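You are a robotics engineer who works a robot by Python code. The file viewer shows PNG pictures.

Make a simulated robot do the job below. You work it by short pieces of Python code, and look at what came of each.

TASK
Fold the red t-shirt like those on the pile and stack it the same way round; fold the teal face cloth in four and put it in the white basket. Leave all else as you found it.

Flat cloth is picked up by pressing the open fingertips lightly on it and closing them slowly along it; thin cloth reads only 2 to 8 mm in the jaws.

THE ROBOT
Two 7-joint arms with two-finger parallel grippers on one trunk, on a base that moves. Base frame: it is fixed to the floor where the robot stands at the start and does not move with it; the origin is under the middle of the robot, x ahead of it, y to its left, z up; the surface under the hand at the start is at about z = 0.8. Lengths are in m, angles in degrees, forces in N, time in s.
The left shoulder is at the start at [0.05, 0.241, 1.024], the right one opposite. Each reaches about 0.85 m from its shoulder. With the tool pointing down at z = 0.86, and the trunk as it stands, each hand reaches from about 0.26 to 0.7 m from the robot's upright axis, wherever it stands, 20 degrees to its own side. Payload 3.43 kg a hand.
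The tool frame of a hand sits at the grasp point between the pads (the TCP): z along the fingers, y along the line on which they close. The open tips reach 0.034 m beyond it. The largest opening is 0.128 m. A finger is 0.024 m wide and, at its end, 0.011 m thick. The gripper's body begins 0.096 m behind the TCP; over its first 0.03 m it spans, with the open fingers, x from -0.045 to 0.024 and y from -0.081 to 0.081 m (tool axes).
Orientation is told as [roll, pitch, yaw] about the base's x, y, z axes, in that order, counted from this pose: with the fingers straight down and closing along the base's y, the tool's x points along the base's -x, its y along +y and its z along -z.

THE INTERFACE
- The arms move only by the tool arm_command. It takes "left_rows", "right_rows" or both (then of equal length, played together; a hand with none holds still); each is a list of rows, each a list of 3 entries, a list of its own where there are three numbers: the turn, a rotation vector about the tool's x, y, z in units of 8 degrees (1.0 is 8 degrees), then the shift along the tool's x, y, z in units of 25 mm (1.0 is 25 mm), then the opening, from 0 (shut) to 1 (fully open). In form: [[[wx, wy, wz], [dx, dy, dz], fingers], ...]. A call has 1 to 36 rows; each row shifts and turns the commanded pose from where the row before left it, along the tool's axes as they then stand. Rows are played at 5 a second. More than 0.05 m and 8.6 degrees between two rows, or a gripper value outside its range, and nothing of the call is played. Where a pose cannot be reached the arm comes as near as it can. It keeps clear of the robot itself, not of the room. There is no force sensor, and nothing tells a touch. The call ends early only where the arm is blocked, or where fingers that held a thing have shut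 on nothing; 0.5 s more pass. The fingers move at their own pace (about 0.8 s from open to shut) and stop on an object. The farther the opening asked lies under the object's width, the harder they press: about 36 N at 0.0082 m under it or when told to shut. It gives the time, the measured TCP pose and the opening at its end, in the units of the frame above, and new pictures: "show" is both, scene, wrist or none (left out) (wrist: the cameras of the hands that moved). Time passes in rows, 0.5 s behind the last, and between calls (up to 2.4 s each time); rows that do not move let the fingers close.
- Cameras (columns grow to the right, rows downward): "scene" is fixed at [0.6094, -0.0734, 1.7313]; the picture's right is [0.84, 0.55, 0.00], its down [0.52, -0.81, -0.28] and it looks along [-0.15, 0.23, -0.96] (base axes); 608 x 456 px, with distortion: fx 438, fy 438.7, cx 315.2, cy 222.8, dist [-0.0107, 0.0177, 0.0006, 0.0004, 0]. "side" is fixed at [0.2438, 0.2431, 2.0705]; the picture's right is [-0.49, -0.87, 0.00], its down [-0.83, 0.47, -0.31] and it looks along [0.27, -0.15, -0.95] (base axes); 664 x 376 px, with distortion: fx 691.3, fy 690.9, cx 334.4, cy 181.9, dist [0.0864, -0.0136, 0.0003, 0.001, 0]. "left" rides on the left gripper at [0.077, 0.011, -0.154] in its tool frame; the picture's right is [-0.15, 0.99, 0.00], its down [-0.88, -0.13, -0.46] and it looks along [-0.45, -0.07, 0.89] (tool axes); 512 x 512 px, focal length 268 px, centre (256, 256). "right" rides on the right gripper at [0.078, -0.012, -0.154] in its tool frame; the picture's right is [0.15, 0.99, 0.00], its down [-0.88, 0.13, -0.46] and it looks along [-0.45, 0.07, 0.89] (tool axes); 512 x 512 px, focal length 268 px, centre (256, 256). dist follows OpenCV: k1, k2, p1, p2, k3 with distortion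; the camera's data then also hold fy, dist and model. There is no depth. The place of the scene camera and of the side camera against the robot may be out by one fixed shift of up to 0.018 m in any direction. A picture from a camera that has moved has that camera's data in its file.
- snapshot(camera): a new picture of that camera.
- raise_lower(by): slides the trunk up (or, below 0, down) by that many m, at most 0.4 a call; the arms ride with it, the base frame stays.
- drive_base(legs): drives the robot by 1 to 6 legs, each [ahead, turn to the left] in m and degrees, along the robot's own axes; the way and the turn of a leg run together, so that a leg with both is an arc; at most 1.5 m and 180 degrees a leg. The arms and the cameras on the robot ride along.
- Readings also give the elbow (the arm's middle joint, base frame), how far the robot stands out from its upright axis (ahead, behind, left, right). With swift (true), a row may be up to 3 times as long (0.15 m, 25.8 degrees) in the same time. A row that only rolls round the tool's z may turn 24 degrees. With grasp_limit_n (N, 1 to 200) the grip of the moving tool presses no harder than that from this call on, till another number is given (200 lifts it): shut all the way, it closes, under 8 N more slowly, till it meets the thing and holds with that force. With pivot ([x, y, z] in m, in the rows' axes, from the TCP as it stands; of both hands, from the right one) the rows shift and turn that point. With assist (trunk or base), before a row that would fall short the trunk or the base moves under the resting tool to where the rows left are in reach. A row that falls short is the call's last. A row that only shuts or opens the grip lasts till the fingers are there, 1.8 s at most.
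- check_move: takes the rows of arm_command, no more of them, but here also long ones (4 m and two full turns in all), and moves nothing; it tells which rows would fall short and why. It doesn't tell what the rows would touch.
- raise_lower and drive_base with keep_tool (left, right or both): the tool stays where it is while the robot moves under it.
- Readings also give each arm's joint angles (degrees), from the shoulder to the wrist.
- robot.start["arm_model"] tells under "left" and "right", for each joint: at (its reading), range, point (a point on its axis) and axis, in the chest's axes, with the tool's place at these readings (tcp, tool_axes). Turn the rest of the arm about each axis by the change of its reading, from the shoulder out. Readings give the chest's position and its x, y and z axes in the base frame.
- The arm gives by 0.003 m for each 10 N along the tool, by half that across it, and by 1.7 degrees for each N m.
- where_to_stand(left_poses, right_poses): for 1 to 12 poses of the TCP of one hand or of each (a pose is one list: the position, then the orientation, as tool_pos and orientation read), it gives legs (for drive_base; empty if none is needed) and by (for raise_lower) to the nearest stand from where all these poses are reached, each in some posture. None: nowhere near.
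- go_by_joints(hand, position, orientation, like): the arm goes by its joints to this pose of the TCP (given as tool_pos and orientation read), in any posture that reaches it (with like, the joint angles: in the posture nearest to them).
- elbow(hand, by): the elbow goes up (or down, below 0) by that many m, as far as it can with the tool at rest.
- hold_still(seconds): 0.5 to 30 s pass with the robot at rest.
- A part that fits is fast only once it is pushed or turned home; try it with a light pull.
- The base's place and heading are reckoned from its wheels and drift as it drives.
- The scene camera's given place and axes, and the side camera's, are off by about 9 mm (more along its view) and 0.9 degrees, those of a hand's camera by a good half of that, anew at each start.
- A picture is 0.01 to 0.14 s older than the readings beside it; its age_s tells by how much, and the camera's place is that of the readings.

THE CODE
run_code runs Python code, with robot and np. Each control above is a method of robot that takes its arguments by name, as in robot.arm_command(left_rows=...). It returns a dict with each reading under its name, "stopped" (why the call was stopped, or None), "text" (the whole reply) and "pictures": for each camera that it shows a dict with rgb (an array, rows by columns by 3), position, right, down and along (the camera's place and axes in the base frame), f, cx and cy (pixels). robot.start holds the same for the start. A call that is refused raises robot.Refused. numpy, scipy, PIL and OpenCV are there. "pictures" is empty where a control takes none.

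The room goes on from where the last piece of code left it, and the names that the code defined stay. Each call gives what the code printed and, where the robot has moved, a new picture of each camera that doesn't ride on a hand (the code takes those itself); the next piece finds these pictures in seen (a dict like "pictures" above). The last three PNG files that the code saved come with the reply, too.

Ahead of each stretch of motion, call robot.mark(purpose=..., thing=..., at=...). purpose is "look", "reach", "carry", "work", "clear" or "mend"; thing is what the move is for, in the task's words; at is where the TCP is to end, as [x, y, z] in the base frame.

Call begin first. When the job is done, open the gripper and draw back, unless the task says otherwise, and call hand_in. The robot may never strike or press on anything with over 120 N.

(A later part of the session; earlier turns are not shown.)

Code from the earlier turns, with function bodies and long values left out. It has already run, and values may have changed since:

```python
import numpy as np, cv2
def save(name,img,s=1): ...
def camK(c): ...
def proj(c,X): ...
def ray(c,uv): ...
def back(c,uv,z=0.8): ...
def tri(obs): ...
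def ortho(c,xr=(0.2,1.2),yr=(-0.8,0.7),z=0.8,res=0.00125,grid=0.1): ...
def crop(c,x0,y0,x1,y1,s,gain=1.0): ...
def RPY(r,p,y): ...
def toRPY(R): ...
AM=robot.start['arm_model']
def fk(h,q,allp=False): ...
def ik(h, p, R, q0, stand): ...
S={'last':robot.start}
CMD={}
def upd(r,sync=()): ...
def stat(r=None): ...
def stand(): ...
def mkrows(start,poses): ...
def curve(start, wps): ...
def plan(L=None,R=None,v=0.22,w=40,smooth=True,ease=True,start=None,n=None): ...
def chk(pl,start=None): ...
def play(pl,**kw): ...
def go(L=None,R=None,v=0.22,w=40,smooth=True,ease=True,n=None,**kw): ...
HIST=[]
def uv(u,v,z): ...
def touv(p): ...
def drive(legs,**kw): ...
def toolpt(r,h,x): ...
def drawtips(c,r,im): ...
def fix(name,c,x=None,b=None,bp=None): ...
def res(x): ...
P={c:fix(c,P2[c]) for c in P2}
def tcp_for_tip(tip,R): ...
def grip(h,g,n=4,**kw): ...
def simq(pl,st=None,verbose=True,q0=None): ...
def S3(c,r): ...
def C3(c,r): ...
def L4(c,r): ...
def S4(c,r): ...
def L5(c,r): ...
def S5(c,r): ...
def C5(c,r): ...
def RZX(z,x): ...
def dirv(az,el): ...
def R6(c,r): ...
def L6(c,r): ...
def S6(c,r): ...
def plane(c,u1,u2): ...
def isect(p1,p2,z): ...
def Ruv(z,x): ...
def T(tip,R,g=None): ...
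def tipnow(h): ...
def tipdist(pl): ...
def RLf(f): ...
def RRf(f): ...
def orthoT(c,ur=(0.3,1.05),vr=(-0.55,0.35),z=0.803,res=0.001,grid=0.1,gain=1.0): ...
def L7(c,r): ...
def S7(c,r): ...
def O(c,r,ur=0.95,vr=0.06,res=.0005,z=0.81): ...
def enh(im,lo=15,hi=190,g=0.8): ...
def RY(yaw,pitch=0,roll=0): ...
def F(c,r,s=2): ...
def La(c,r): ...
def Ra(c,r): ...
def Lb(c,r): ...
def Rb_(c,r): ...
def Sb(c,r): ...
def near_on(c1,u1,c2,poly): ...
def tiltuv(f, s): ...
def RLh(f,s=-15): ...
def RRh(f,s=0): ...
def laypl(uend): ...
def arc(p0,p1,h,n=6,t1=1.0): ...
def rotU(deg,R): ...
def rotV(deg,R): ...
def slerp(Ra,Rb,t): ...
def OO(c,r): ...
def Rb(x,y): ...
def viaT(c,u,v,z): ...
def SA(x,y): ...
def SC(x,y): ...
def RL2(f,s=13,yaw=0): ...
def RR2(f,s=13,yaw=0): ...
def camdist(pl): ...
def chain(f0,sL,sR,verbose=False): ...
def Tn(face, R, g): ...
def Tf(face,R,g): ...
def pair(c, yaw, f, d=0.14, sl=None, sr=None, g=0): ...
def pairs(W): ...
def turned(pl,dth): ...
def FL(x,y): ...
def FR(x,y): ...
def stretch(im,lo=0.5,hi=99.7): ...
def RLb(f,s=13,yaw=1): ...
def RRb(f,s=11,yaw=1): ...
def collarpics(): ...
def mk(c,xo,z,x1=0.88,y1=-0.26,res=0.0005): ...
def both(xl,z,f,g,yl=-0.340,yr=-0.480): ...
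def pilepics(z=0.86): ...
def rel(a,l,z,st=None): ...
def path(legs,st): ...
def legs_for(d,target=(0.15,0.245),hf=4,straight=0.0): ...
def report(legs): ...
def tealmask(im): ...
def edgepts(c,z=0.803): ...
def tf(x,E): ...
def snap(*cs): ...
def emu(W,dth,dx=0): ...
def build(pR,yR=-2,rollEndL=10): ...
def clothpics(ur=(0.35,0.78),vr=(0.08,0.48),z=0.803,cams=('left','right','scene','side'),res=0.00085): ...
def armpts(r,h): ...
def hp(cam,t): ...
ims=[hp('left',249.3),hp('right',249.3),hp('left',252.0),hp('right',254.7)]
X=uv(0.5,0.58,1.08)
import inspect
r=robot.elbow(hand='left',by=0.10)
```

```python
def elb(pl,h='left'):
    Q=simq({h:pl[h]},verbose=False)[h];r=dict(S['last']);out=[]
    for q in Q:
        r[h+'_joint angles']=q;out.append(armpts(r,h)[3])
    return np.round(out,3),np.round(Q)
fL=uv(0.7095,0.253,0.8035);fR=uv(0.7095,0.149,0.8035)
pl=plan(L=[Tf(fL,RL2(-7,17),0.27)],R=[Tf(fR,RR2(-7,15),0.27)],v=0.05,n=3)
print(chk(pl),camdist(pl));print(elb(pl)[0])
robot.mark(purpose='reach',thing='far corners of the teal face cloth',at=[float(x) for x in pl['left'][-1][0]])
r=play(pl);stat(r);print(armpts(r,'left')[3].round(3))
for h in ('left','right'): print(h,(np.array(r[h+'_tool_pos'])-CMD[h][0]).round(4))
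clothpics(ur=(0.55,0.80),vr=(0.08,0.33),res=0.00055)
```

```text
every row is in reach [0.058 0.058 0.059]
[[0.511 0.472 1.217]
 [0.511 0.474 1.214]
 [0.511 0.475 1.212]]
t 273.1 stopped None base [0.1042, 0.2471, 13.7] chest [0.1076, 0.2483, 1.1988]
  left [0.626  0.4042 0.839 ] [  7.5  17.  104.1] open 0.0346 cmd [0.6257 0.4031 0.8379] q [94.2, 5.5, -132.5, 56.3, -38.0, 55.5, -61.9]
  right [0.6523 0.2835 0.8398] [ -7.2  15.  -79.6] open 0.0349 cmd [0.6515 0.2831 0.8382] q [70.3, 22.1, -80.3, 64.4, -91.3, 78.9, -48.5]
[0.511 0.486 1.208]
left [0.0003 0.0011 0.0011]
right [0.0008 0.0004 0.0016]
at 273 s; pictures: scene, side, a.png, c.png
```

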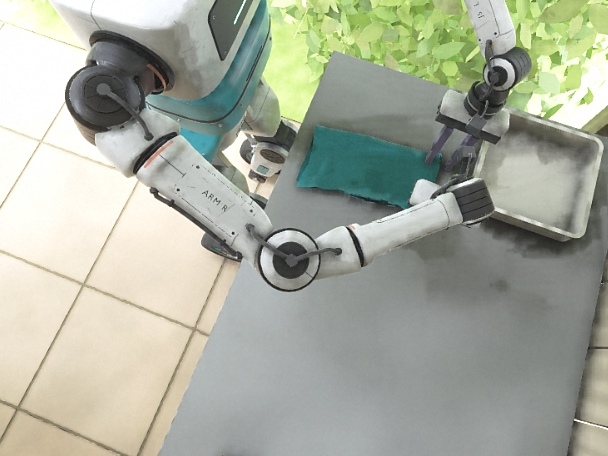

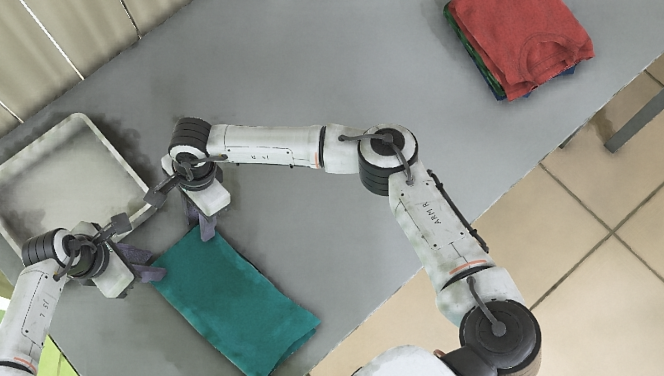

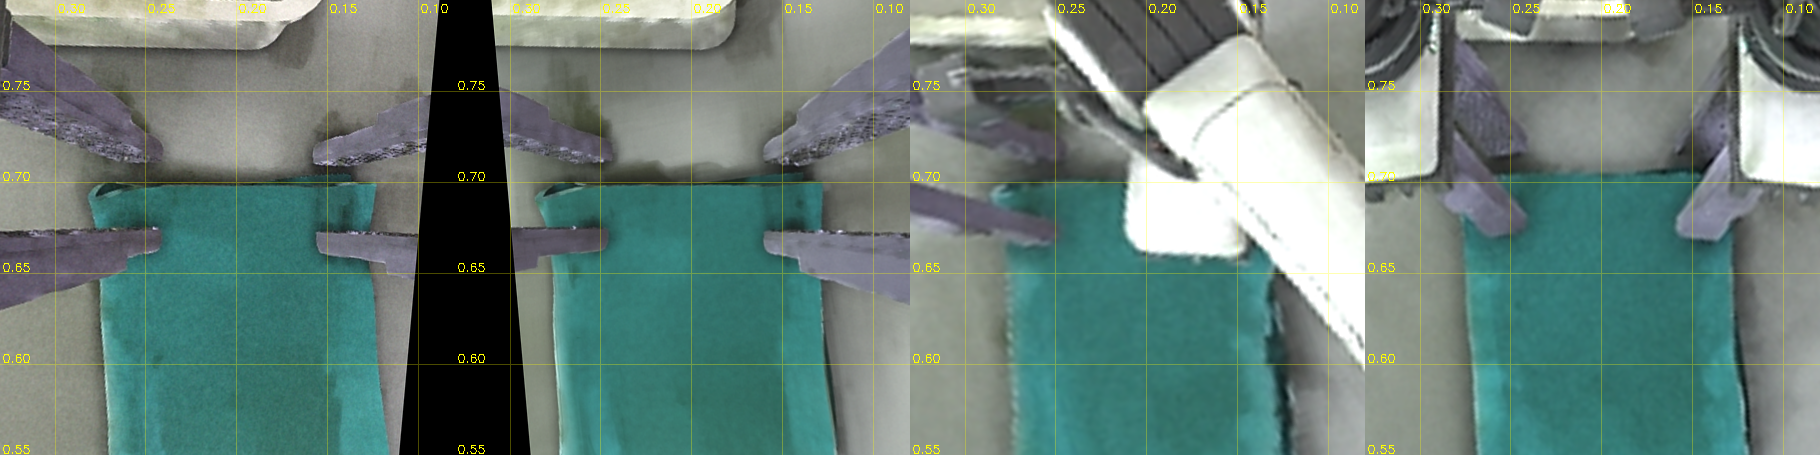

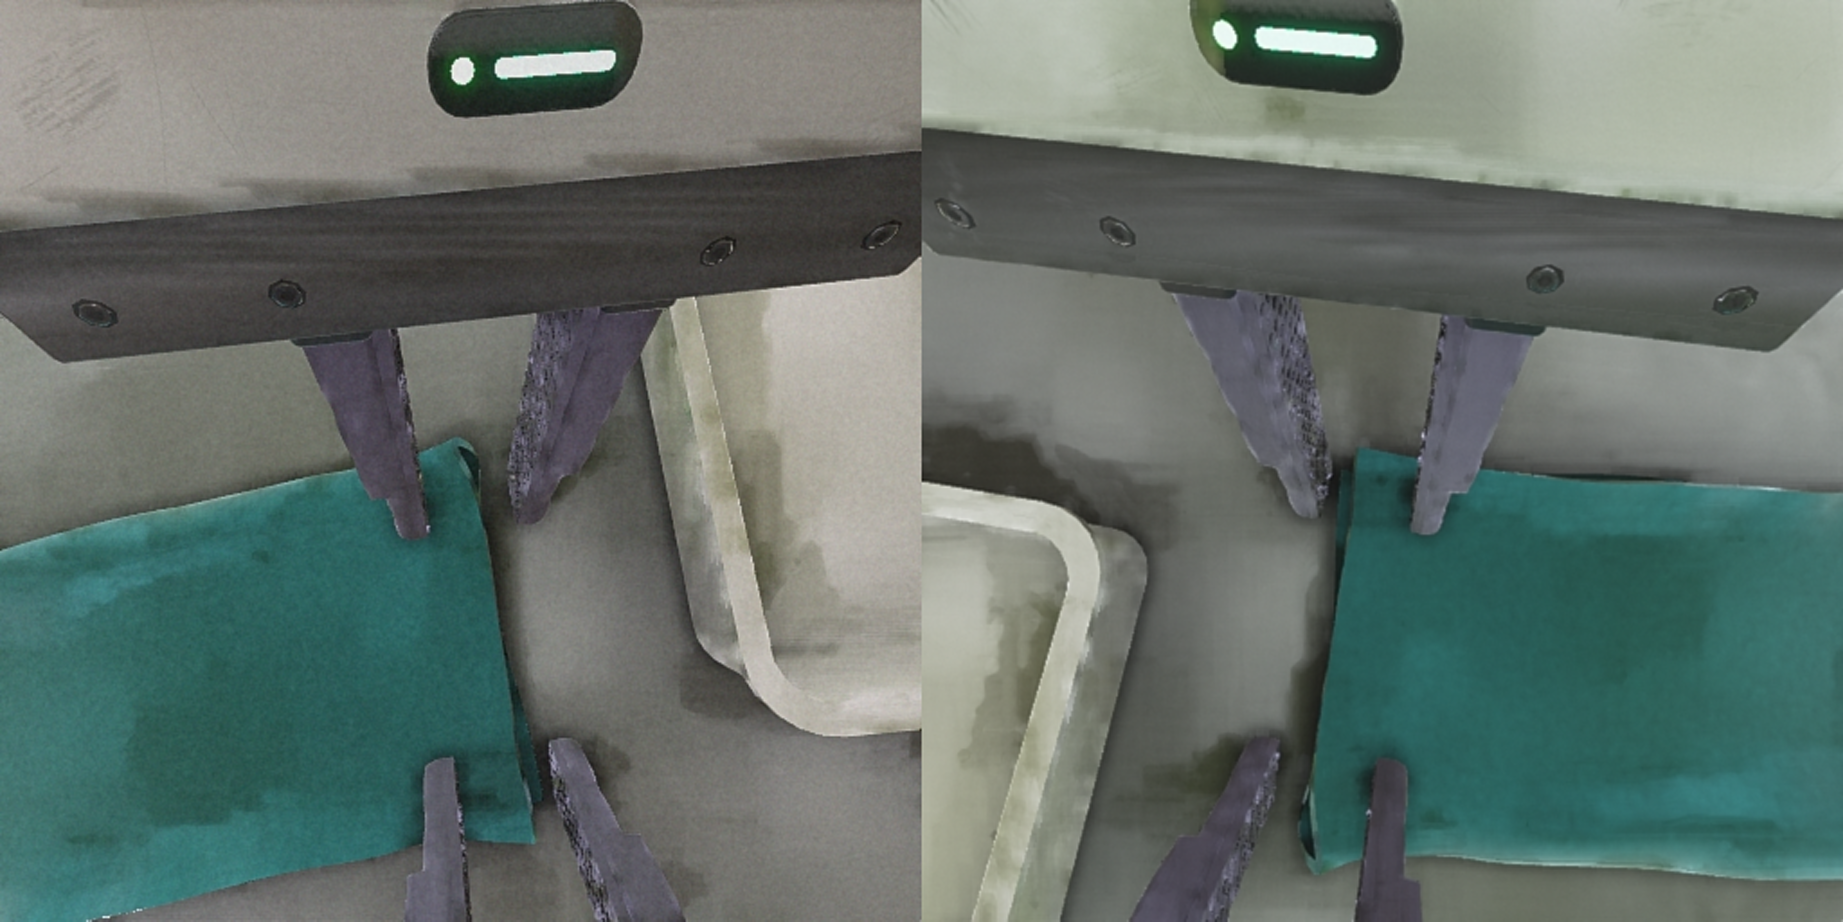

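```python
n=6
L=[];R=[]
for k in range(1,n+1):
    t=k/n;g=0.27*(1-t);f=-7-4*t
    L.append(Tf(fL,RL2(f,17),g));R.append(Tf(fR,RR2(f,15),g))
L.append(L[-1]);R.append(R[-1])
pl={'left':L,'right':R}
print(chk(pl),camdist(pl));print(elb(pl)[0][-1])
robot.mark(purpose='reach',thing='pinch the far edge of the teal face cloth',at=[float(x) for x in L[-1][0]])
r=play(pl);stat(r);print(armpts(r,'left')[3].round(3))
for h in ('left','right'): print(h,(np.array(r[h+'_tool_pos'])-CMD[h][0]).round(4))
clothpics(ur=(0.35,0.80),vr=(0.03,0.43),res=0.00085)
```

```text
every row is in reach [0.059 0.059 0.059 0.059 0.059 0.059 0.059]
[0.51  0.449 1.17 ]
t 274.6 stopped None base [0.1042, 0.2471, 13.7] chest [0.1064, 0.248, 1.2001]
  left [0.6432 0.4072 0.8385] [ 12.1  16.7 105.6] open 0.0077 cmd [0.6447 0.4071 0.8354] q [86.3, 0.5, -125.1, 36.5, -40.6, 69.6, -66.5]
  right [0.669  0.2878 0.8397] [-11.6  15.  -80.6] open 0.007 cmd [0.6705 0.2871 0.8357] q [71.4, 15.1, -79.2, 48.8, -88.2, 83.4, -56.6]
[0.509 0.457 1.169]
left [-0.0015  0.0001  0.0031]
right [-0.0015  0.0007  0.004 ]
at 275 s; pictures: scene, side, a.png, c.png
```

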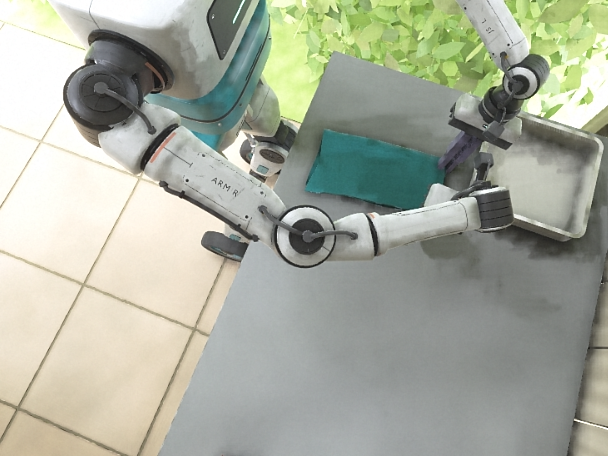

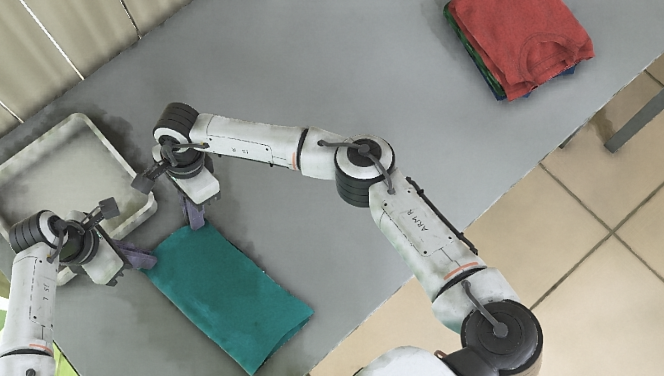

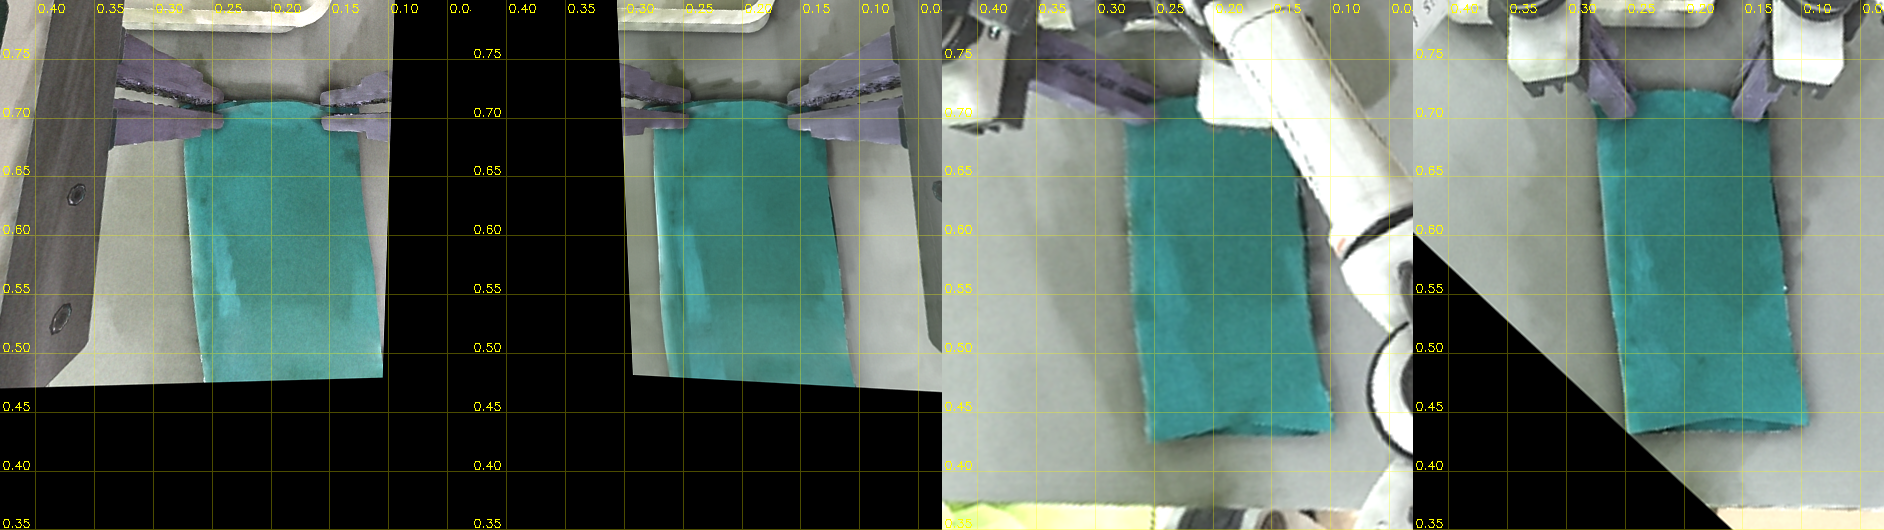

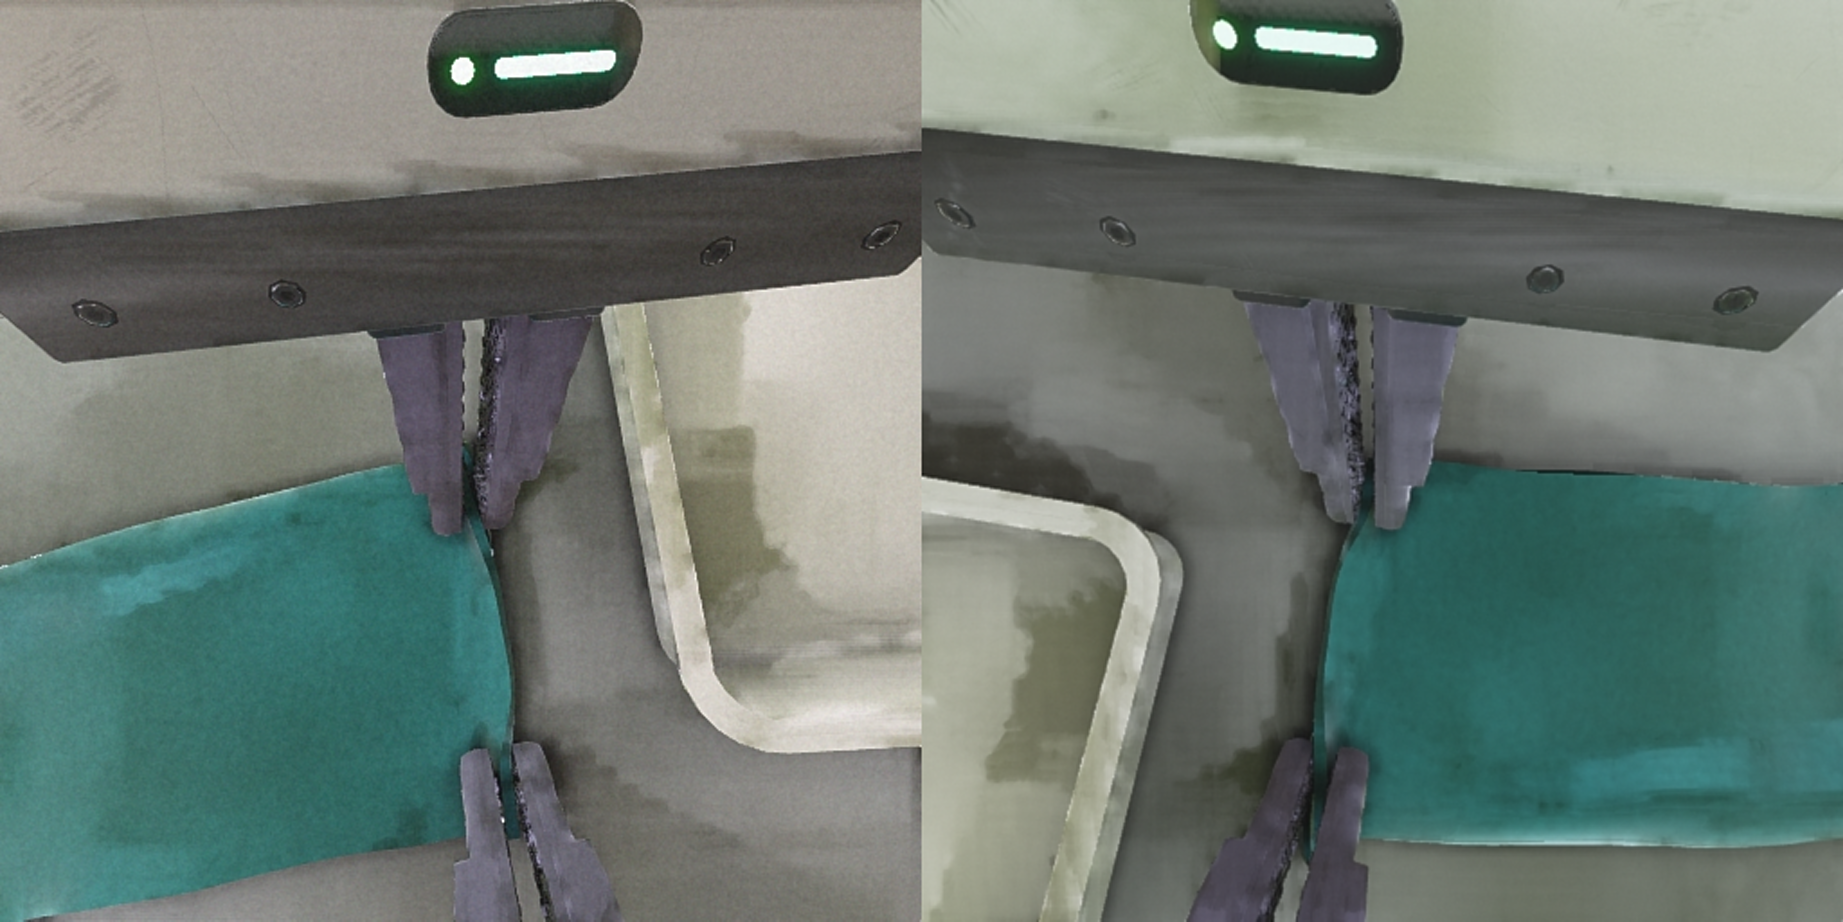

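```python
def swivel(r,h='left'):
    a=armpts(r,h);s,e,w=a[1],a[3],a[5];ax=(w-s)/np.linalg.norm(w-s);o=(e-s)-((e-s)@ax)*ax
    up=np.array([0,0,1.])-ax[2]*ax;up/=np.linalg.norm(up)
    return round(float(np.degrees(np.arcsin(o@up/np.linalg.norm(o)))),1),round(float(np.linalg.norm(o)),3)
seenr=[]
for c,raw,r in HIST:
    if not seenr or seenr[-1] is not r: seenr.append(r)
for r in seenr[-14:]: print(r['time'],swivel(r),armpts(r,'left')[3].round(3),r['left_joint angles'])
def stand():
    r=S['last'];b=r['robot x, y, heading'];c=r['chest position'];return (c[0],c[1],b[2],c[2])
print(touv(tipnow('left')),touv(tipnow('right')))
save('a.png',np.hstack([orthoT(P[c],(0.38,0.76),(0.05,0.33),z=0.805,res=0.0005,grid=0.05,gain=1.3) for c in ('scene','side')]))
```

```text
240.9 (5.4, 0.165) [ 0.599 -0.092  1.225] [95.4, 3.7, -93.2, 72.9, -98.4, 76.2, 1.1]
249.3 (7.2, 0.213) [-0.128  0.544  1.253] [101.4, 13.7, -91.3, 95.8, -82.8, 93.4, -53.1]
252.0 (7.2, 0.213) [0.499 0.523 1.253] [101.4, 13.5, -91.3, 95.7, -82.8, 93.4, -53.0]
254.7 (5.2, 0.278) [0.375 0.718 1.16 ] [81.9, 57.5, -106.2, 138.3, -110.0, 76.4, -100.3]
257.2 (4.9, 0.275) [0.386 0.707 1.151] [77.6, 54.0, -107.7, 135.6, -115.6, 74.5, -97.8]
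259.8 (3.9, 0.209) [0.499 0.391 1.15 ] [81.6, -11.3, -105.9, 94.1, -93.6, 87.8, -77.1]
261.9 (6.0, 0.208) [0.497 0.382 1.153] [82.3, -13.0, -107.9, 93.1, -91.2, 92.0, -76.4]
263.8 (3.3, 0.233) [0.508 0.453 1.153] [82.4, 0.3, -105.3, 107.2, -97.9, 81.0, -75.1]
266.8 (-0.0, 0.237) [0.51  0.488 1.172] [85.4, 7.0, -95.6, 109.5, -102.2, 80.2, -42.9]
269.3 (-6.6, 0.12) [0.501 0.509 1.128] [76.3, 11.2, -86.6, 53.6, -83.5, 76.7, -51.1]
270.4 (-6.6, 0.122) [0.498 0.512 1.124] [75.8, 11.4, -86.8, 54.4, -84.2, 75.6, -50.8]
272.1 (44.1, 0.123) [0.511 0.474 1.221] [96.8, 3.4, -135.4, 54.8, -33.4, 55.6, -63.6]
273.1 (40.2, 0.126) [0.511 0.486 1.208] [94.2, 5.5, -132.5, 56.3, -38.0, 55.5, -61.9]
274.6 (32.9, 0.076) [0.509 0.457 1.169] [86.3, 0.5, -125.1, 36.5, -40.6, 69.6, -66.5]
[0.7095 0.253  0.8035] [0.7095 0.149  0.8035]
at 275 s; pictures: a.png
```

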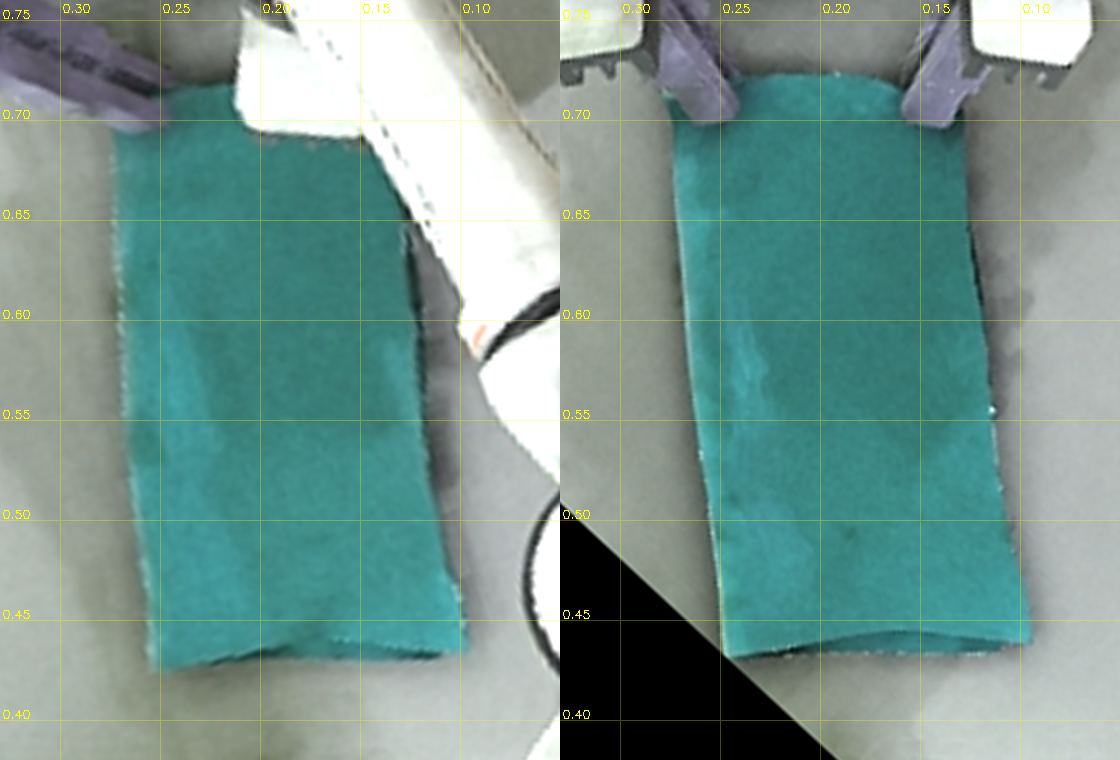

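```python
sL,sR=17,15
c0=(tipnow('left')+tipnow('right'))/2
def foldW(uend,fend,zend=0.822,h=0.08,n=8,vend=0.179,yaw=2):
    c1=uv(uend,vend,zend);W=[]
    for p,t in arc(c0,c1,h,n):
        s=(1-np.cos(np.pi*t))/2
        W.append(pair(p,12.1+yaw*s,-11+(fend+11)*min(1,t*1.3),d=0.104,g=0))
    return W
for fe in (0,8,15,22):
    W=foldW(0.472,fe);pl=plan(**pairs(W),v=0.15)
    print(fe,len(pl['left']),chk(pl),camdist(pl).min())
    e,Q=elb(pl);print(e[[2,4,6,8,-1]],Q[-1],elb(pl,'right')[1][-1])
```

```text
0 12 every row is in reach 0.059
[[0.503 0.509 1.247]
 [0.488 0.532 1.294]
 [0.472 0.533 1.333]
 [0.458 0.496 1.37 ]
 [0.48  0.47  1.335]] [ 119.    2. -144.  122. -101.   16.   27.] [  62.   49.  -85.  129. -112.   74.  -11.]
8 12 every row is in reach 0.059
[[0.501 0.514 1.255]
 [0.482 0.532 1.309]
 [0.462 0.515 1.359]
 [0.443 0.463 1.393]
 [0.491 0.499 1.303]] [ 112.    8. -138.  128. -126.   33.   45.] [  60.   51.  -87.  136. -124.   73.   -6.]
15 12 every row is in reach 0.059
[[0.499 0.518 1.263]
 [0.478 0.528 1.323]
 [0.449 0.485 1.384]
 [0.463 0.506 1.359]
 [0.497 0.501 1.281]] [ 108.    8. -135.  132. -138.   45.   53.] [  57.   52.  -90.  140. -137.   74.   -1.]
22 13 right hand would fall short: row 11 (row 11: joint 4 at its end (1 is at the shoulder); short by 0.016 m and 1.0 degrees; another posture of the arm reaches the last pose; with assist the robot looks for a place from which the rows are in reach) 0.059
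[[0.499 0.517 1.263]
 [0.478 0.523 1.325]
 [0.45  0.487 1.382]
 [0.466 0.522 1.349]
 [0.504 0.494 1.255]] [ 103.    7. -134.  135. -147.   58.   58.] [  29.   48.  -67.  142. -151.   84.  -14.]
at 275 s; pictures: scene, side
```

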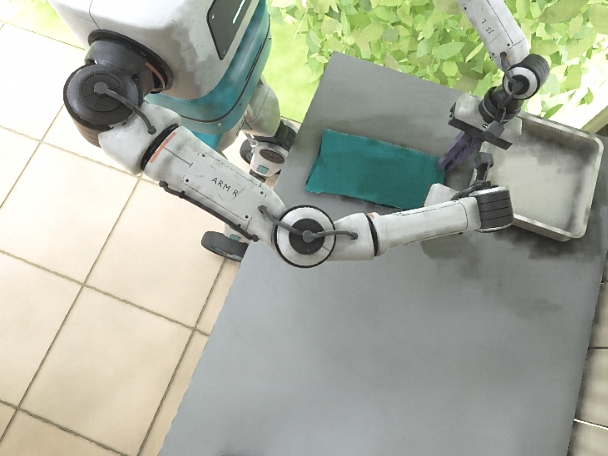

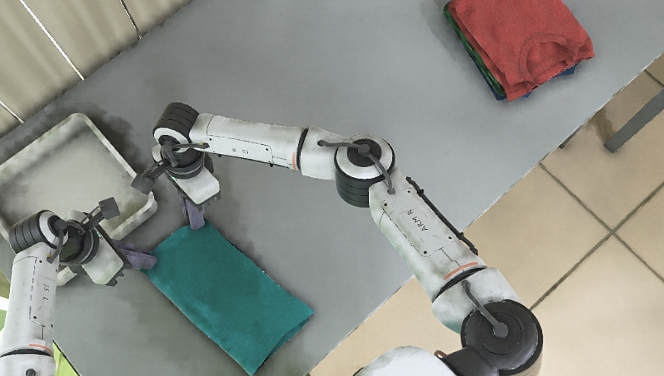

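```python
W=foldW(0.475,8,h=0.07)
pl=plan(**pairs(W[:6]),v=0.15)
print(len(pl['left']),chk(pl),camdist(pl).min())
robot.mark(purpose='work',thing='second fold of the teal face cloth',at=[float(x) for x in W[-1][0][0]])
r=play(pl);stat(r);print(armpts(r,'left')[3].round(3),swivel(r))
print(touv(tipnow('left')),touv(tipnow('right')))
clothpics(ur=(0.35,0.72),vr=(0.02,0.34),res=0.0007)
```

```text
10 every row is in reach 0.059
t 277.6 stopped None base [0.1042, 0.2471, 13.7] chest [0.108, 0.2483, 1.1999]
  left [0.4417 0.3457 0.9016] [ -7.4  16.8 101.6] open 0.0058 cmd [0.4409 0.3441 0.901 ] q [111.9, 19.6, -127.3, 124.3, -102.1, 39.3, 16.1]
  right [0.4716 0.2252 0.9022] [  7.6  14.8 -74.2] open 0.0032 cmd [0.4702 0.2249 0.9013] q [68.3, 49.0, -82.6, 131.4, -111.4, 76.5, -9.7]
[0.479 0.559 1.299] (33.2, 0.26)
[0.50779264 0.23419875 0.86878821] [0.51089082 0.1302449  0.86878821]
at 278 s; pictures: scene, side, a.png, c.png
```

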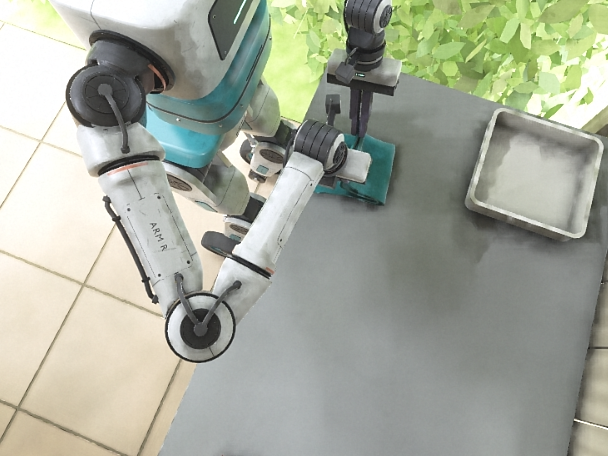

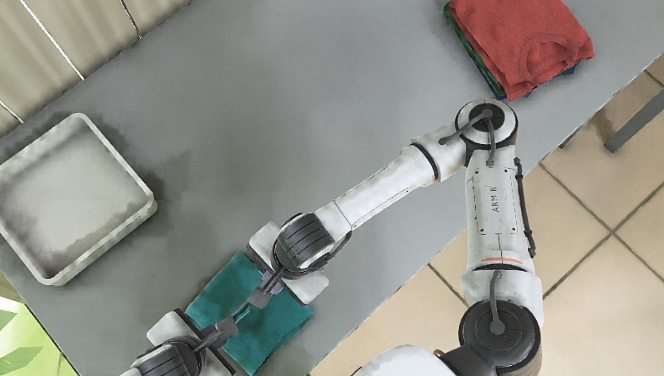

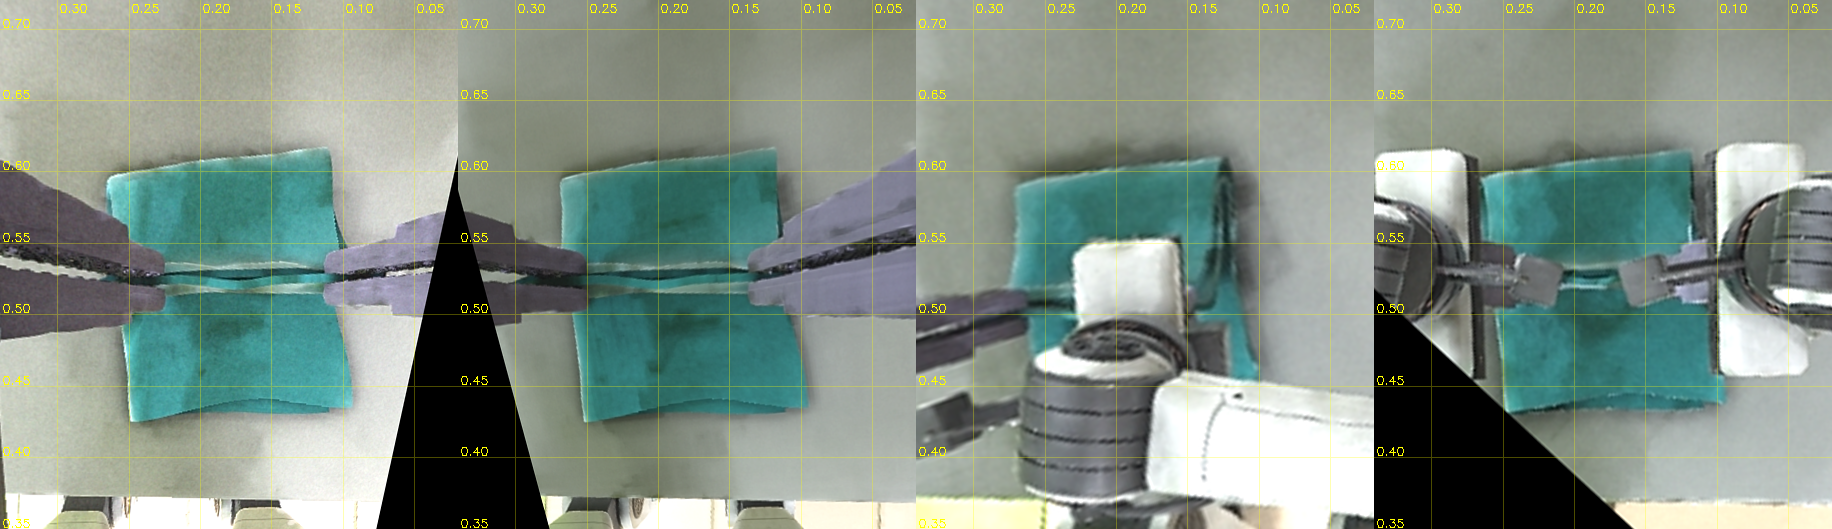

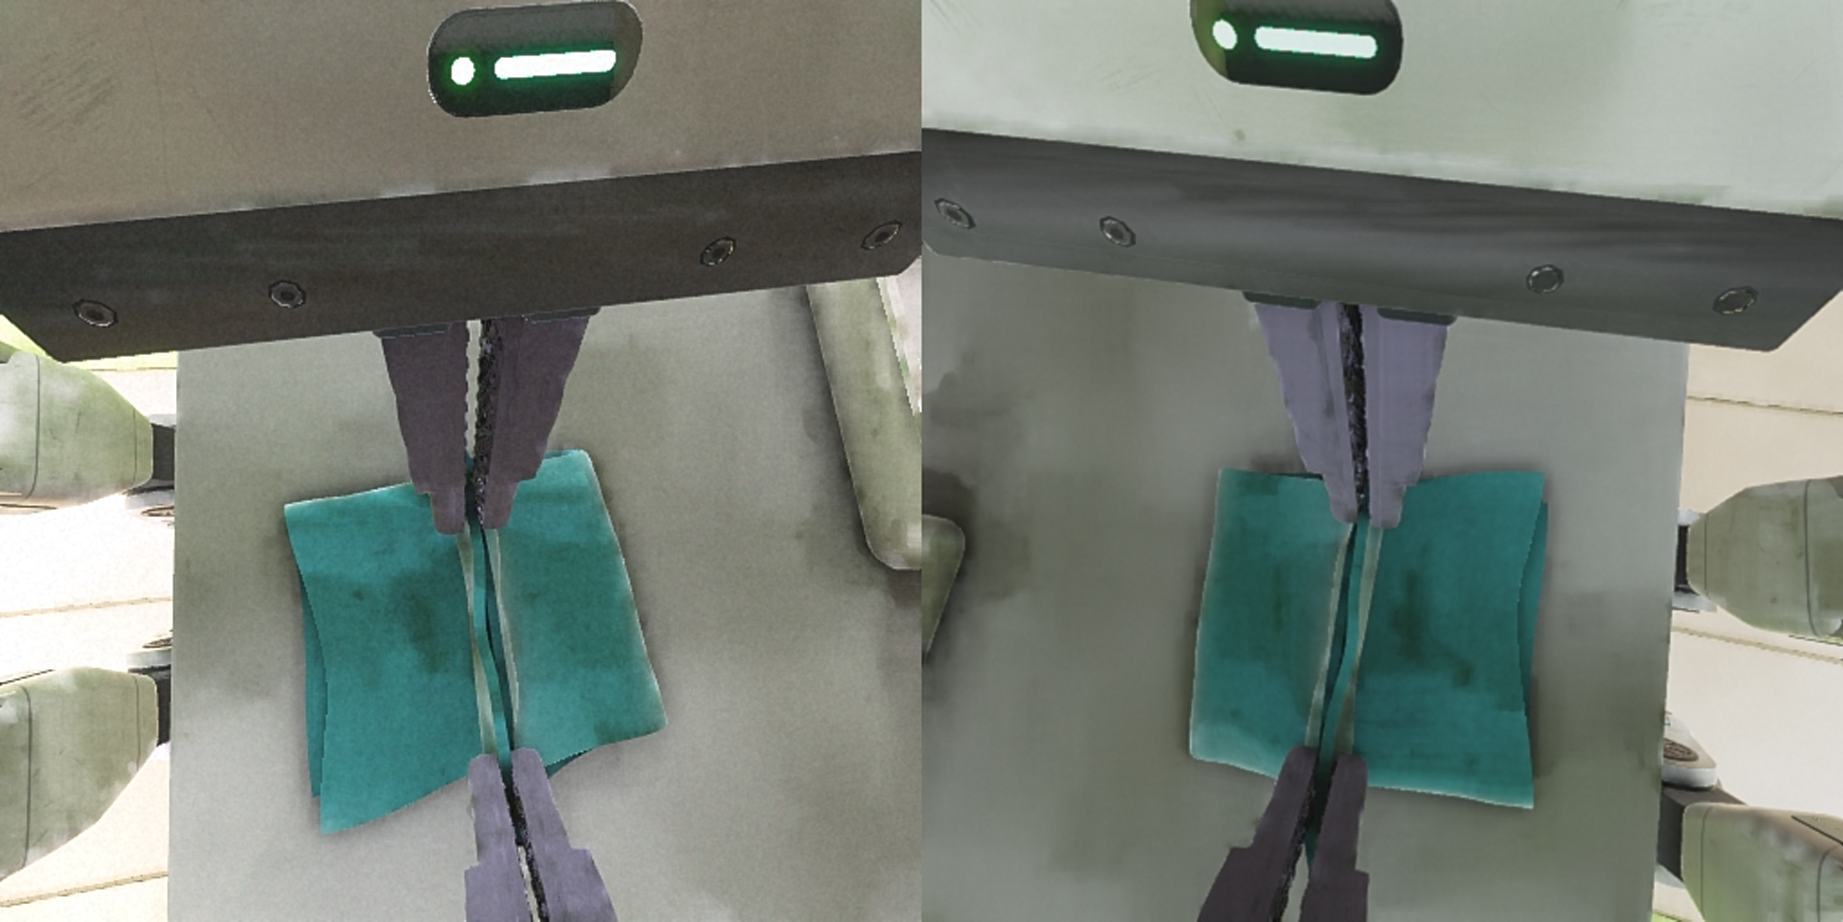

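```python
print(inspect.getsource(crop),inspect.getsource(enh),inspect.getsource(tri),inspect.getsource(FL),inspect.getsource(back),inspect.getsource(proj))
import cv2
def z(img,x0,y0,x1,y1,k,g=1.3):
    a=np.clip(img[y0:y1,x0:x1].astype(float)*g,0,255).astype(np.uint8);return cv2.resize(a,None,fx=k,fy=k,interpolation=cv2.INTER_CUBIC)
save('a.png',z(P['scene']['rgb'],310,115,410,215,9,1.5))
Li=P['left']['rgb'][::-1,::-1];Ri=P['right']['rgb'][::-1,::-1]
save('c.png',np.hstack([z(Li,190,230,380,470,4),z(Ri,140,230,330,470,4)]))
```

```text
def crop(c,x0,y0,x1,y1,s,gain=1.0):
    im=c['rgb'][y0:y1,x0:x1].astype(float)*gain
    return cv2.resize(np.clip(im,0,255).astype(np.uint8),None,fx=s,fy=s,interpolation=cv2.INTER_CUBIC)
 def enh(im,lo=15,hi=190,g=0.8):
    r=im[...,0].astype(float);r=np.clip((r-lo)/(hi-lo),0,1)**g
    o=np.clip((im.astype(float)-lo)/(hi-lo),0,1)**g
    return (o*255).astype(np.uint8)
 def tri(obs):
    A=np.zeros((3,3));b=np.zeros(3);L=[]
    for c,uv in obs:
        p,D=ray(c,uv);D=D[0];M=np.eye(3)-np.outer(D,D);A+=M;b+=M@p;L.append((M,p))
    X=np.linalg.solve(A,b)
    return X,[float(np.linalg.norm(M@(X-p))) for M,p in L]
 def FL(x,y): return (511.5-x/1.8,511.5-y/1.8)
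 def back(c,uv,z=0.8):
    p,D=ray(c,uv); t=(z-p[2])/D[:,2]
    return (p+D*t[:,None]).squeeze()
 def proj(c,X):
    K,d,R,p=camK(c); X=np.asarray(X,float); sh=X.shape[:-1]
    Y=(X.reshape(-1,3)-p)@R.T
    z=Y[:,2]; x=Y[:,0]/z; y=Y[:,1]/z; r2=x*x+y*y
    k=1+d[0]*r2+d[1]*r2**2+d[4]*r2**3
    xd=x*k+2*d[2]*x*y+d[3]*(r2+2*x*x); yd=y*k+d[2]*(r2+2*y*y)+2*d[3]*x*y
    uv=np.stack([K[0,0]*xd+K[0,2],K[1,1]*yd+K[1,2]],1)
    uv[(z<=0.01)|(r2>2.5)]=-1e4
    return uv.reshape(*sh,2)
at 278 s; pictures: a.png, c.png
```

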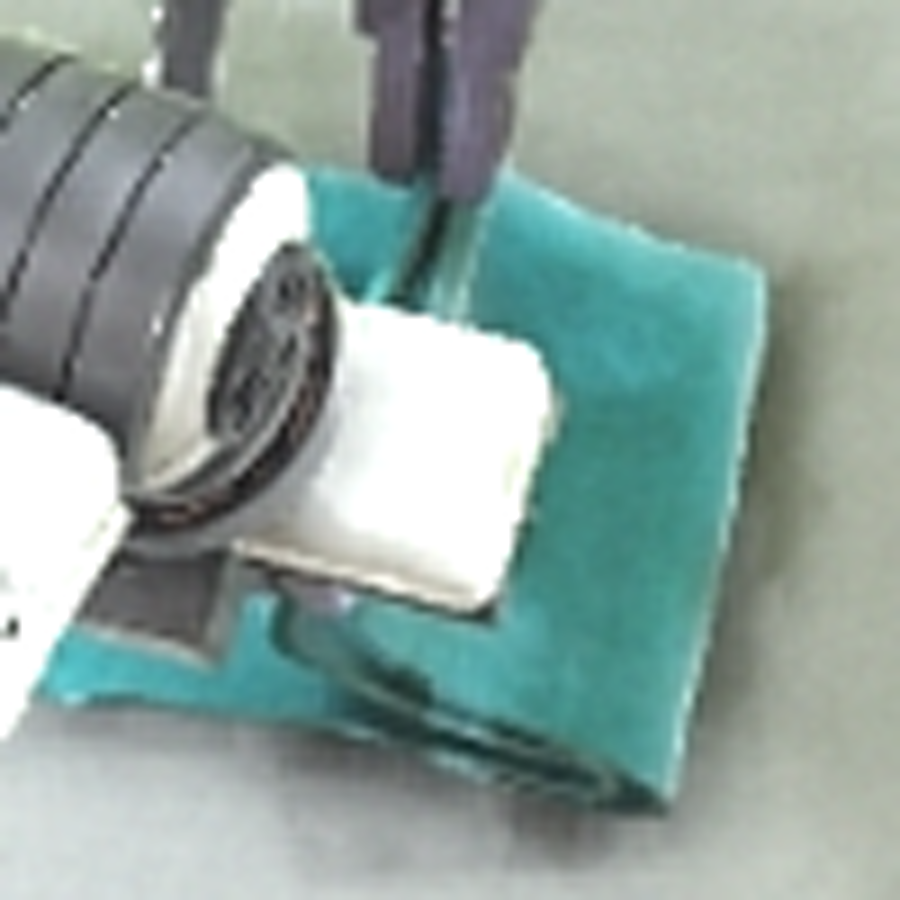

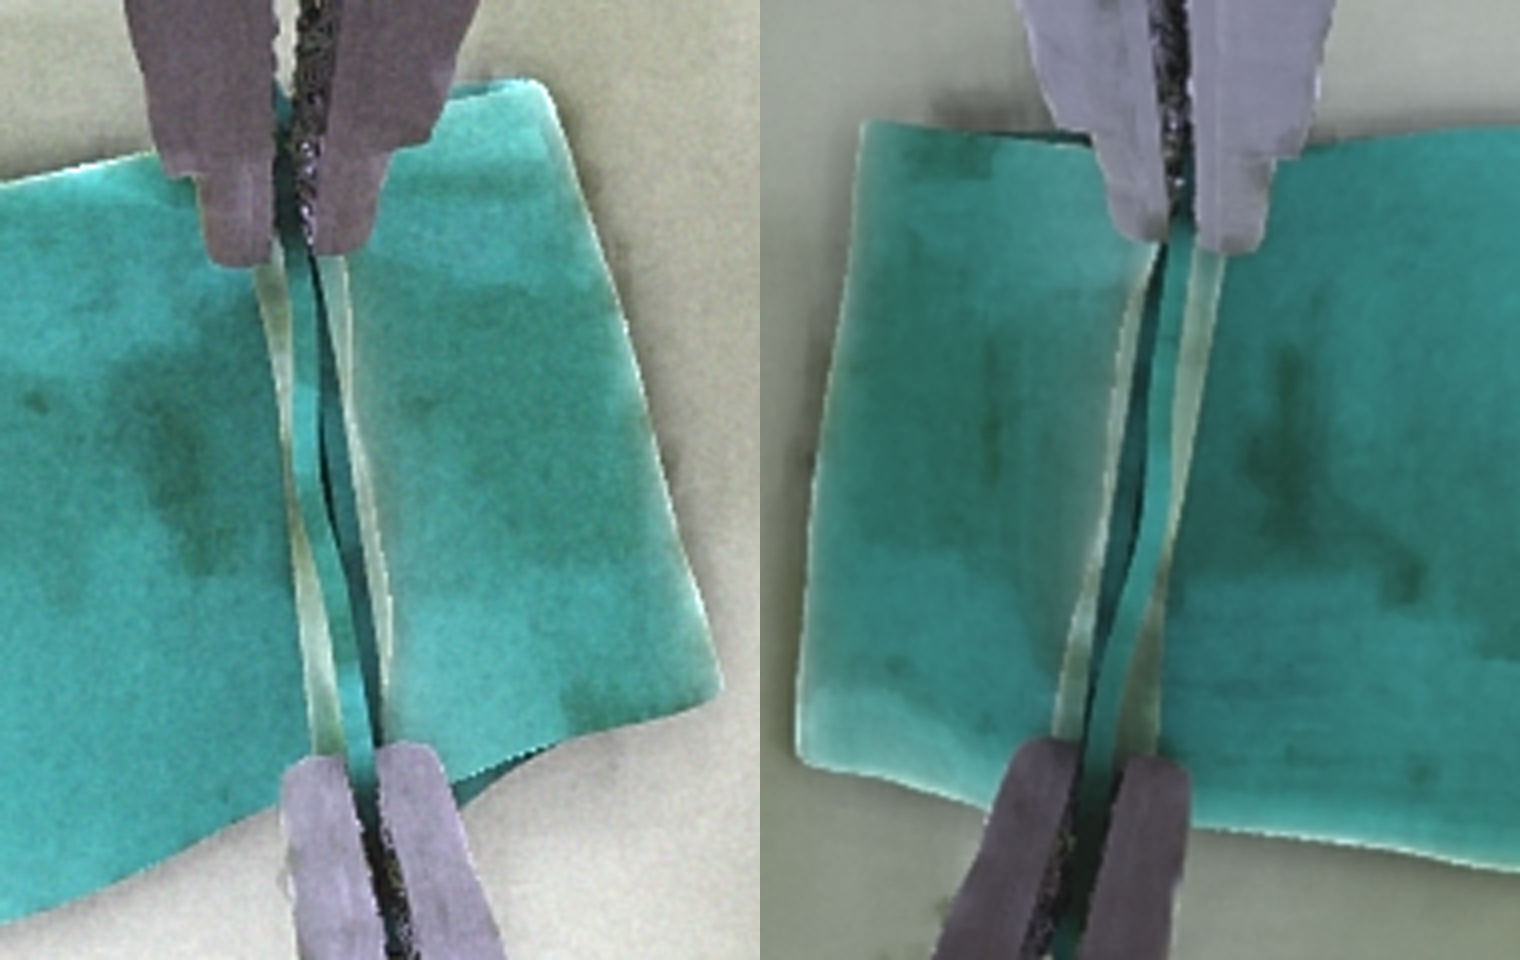

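```python
def both(pL,pR,f,g=0,yaw=None):
    pL=np.array(pL);pR=np.array(pR)
    if yaw is None: yaw=np.degrees(np.arctan2(pR[0]-pL[0],pL[1]-pR[1]))
    return T(uv(*pL),RL2(f,sL,yaw),g),T(uv(*pR),RR2(f,sR,yaw),g)
W=[both((0.486,0.232,0.867),(0.485,0.128,0.868),8),both((0.468,0.231,0.858),(0.465,0.127,0.860),8)]
pl=plan(**pairs(W),v=0.08)
print(len(pl['left']),chk(pl),camdist(pl).min())
robot.mark(purpose='work',thing='second fold of the teal face cloth',at=[float(x) for x in W[-1][0][0]])
r=play(pl);stat(r);print(armpts(r,'left')[3].round(3),swivel(r))
print(touv(tipnow('left')),touv(tipnow('right')))
clothpics(ur=(0.35,0.65),vr=(0.04,0.31),res=0.0006,z=0.808)
save('b.png',z(P['scene']['rgb'],290,110,400,215,8,1.5))
```

```text
5 every row is in reach 0.059
t 279.1 stopped None base [0.1042, 0.2471, 13.7] chest [0.1079, 0.2483, 1.1999]
  left [0.4039 0.3344 0.8913] [-8.  17.1 98.3] open 0.0058 cmd [0.4029 0.3329 0.8902] q [109.1, 18.9, -126.8, 130.6, -112.7, 41.6, 24.9]
  right [0.4264 0.2121 0.8938] [  8.3  14.9 -77.2] open 0.0032 cmd [0.4251 0.2122 0.8925] q [64.5, 50.8, -84.7, 140.9, -119.7, 78.3, 1.2]
[0.485 0.555 1.286] (30.9, 0.268)
[0.468 0.231 0.858] [0.465 0.127 0.86 ]
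at 279 s; pictures: scene, side, a.png, c.png, b.png
```

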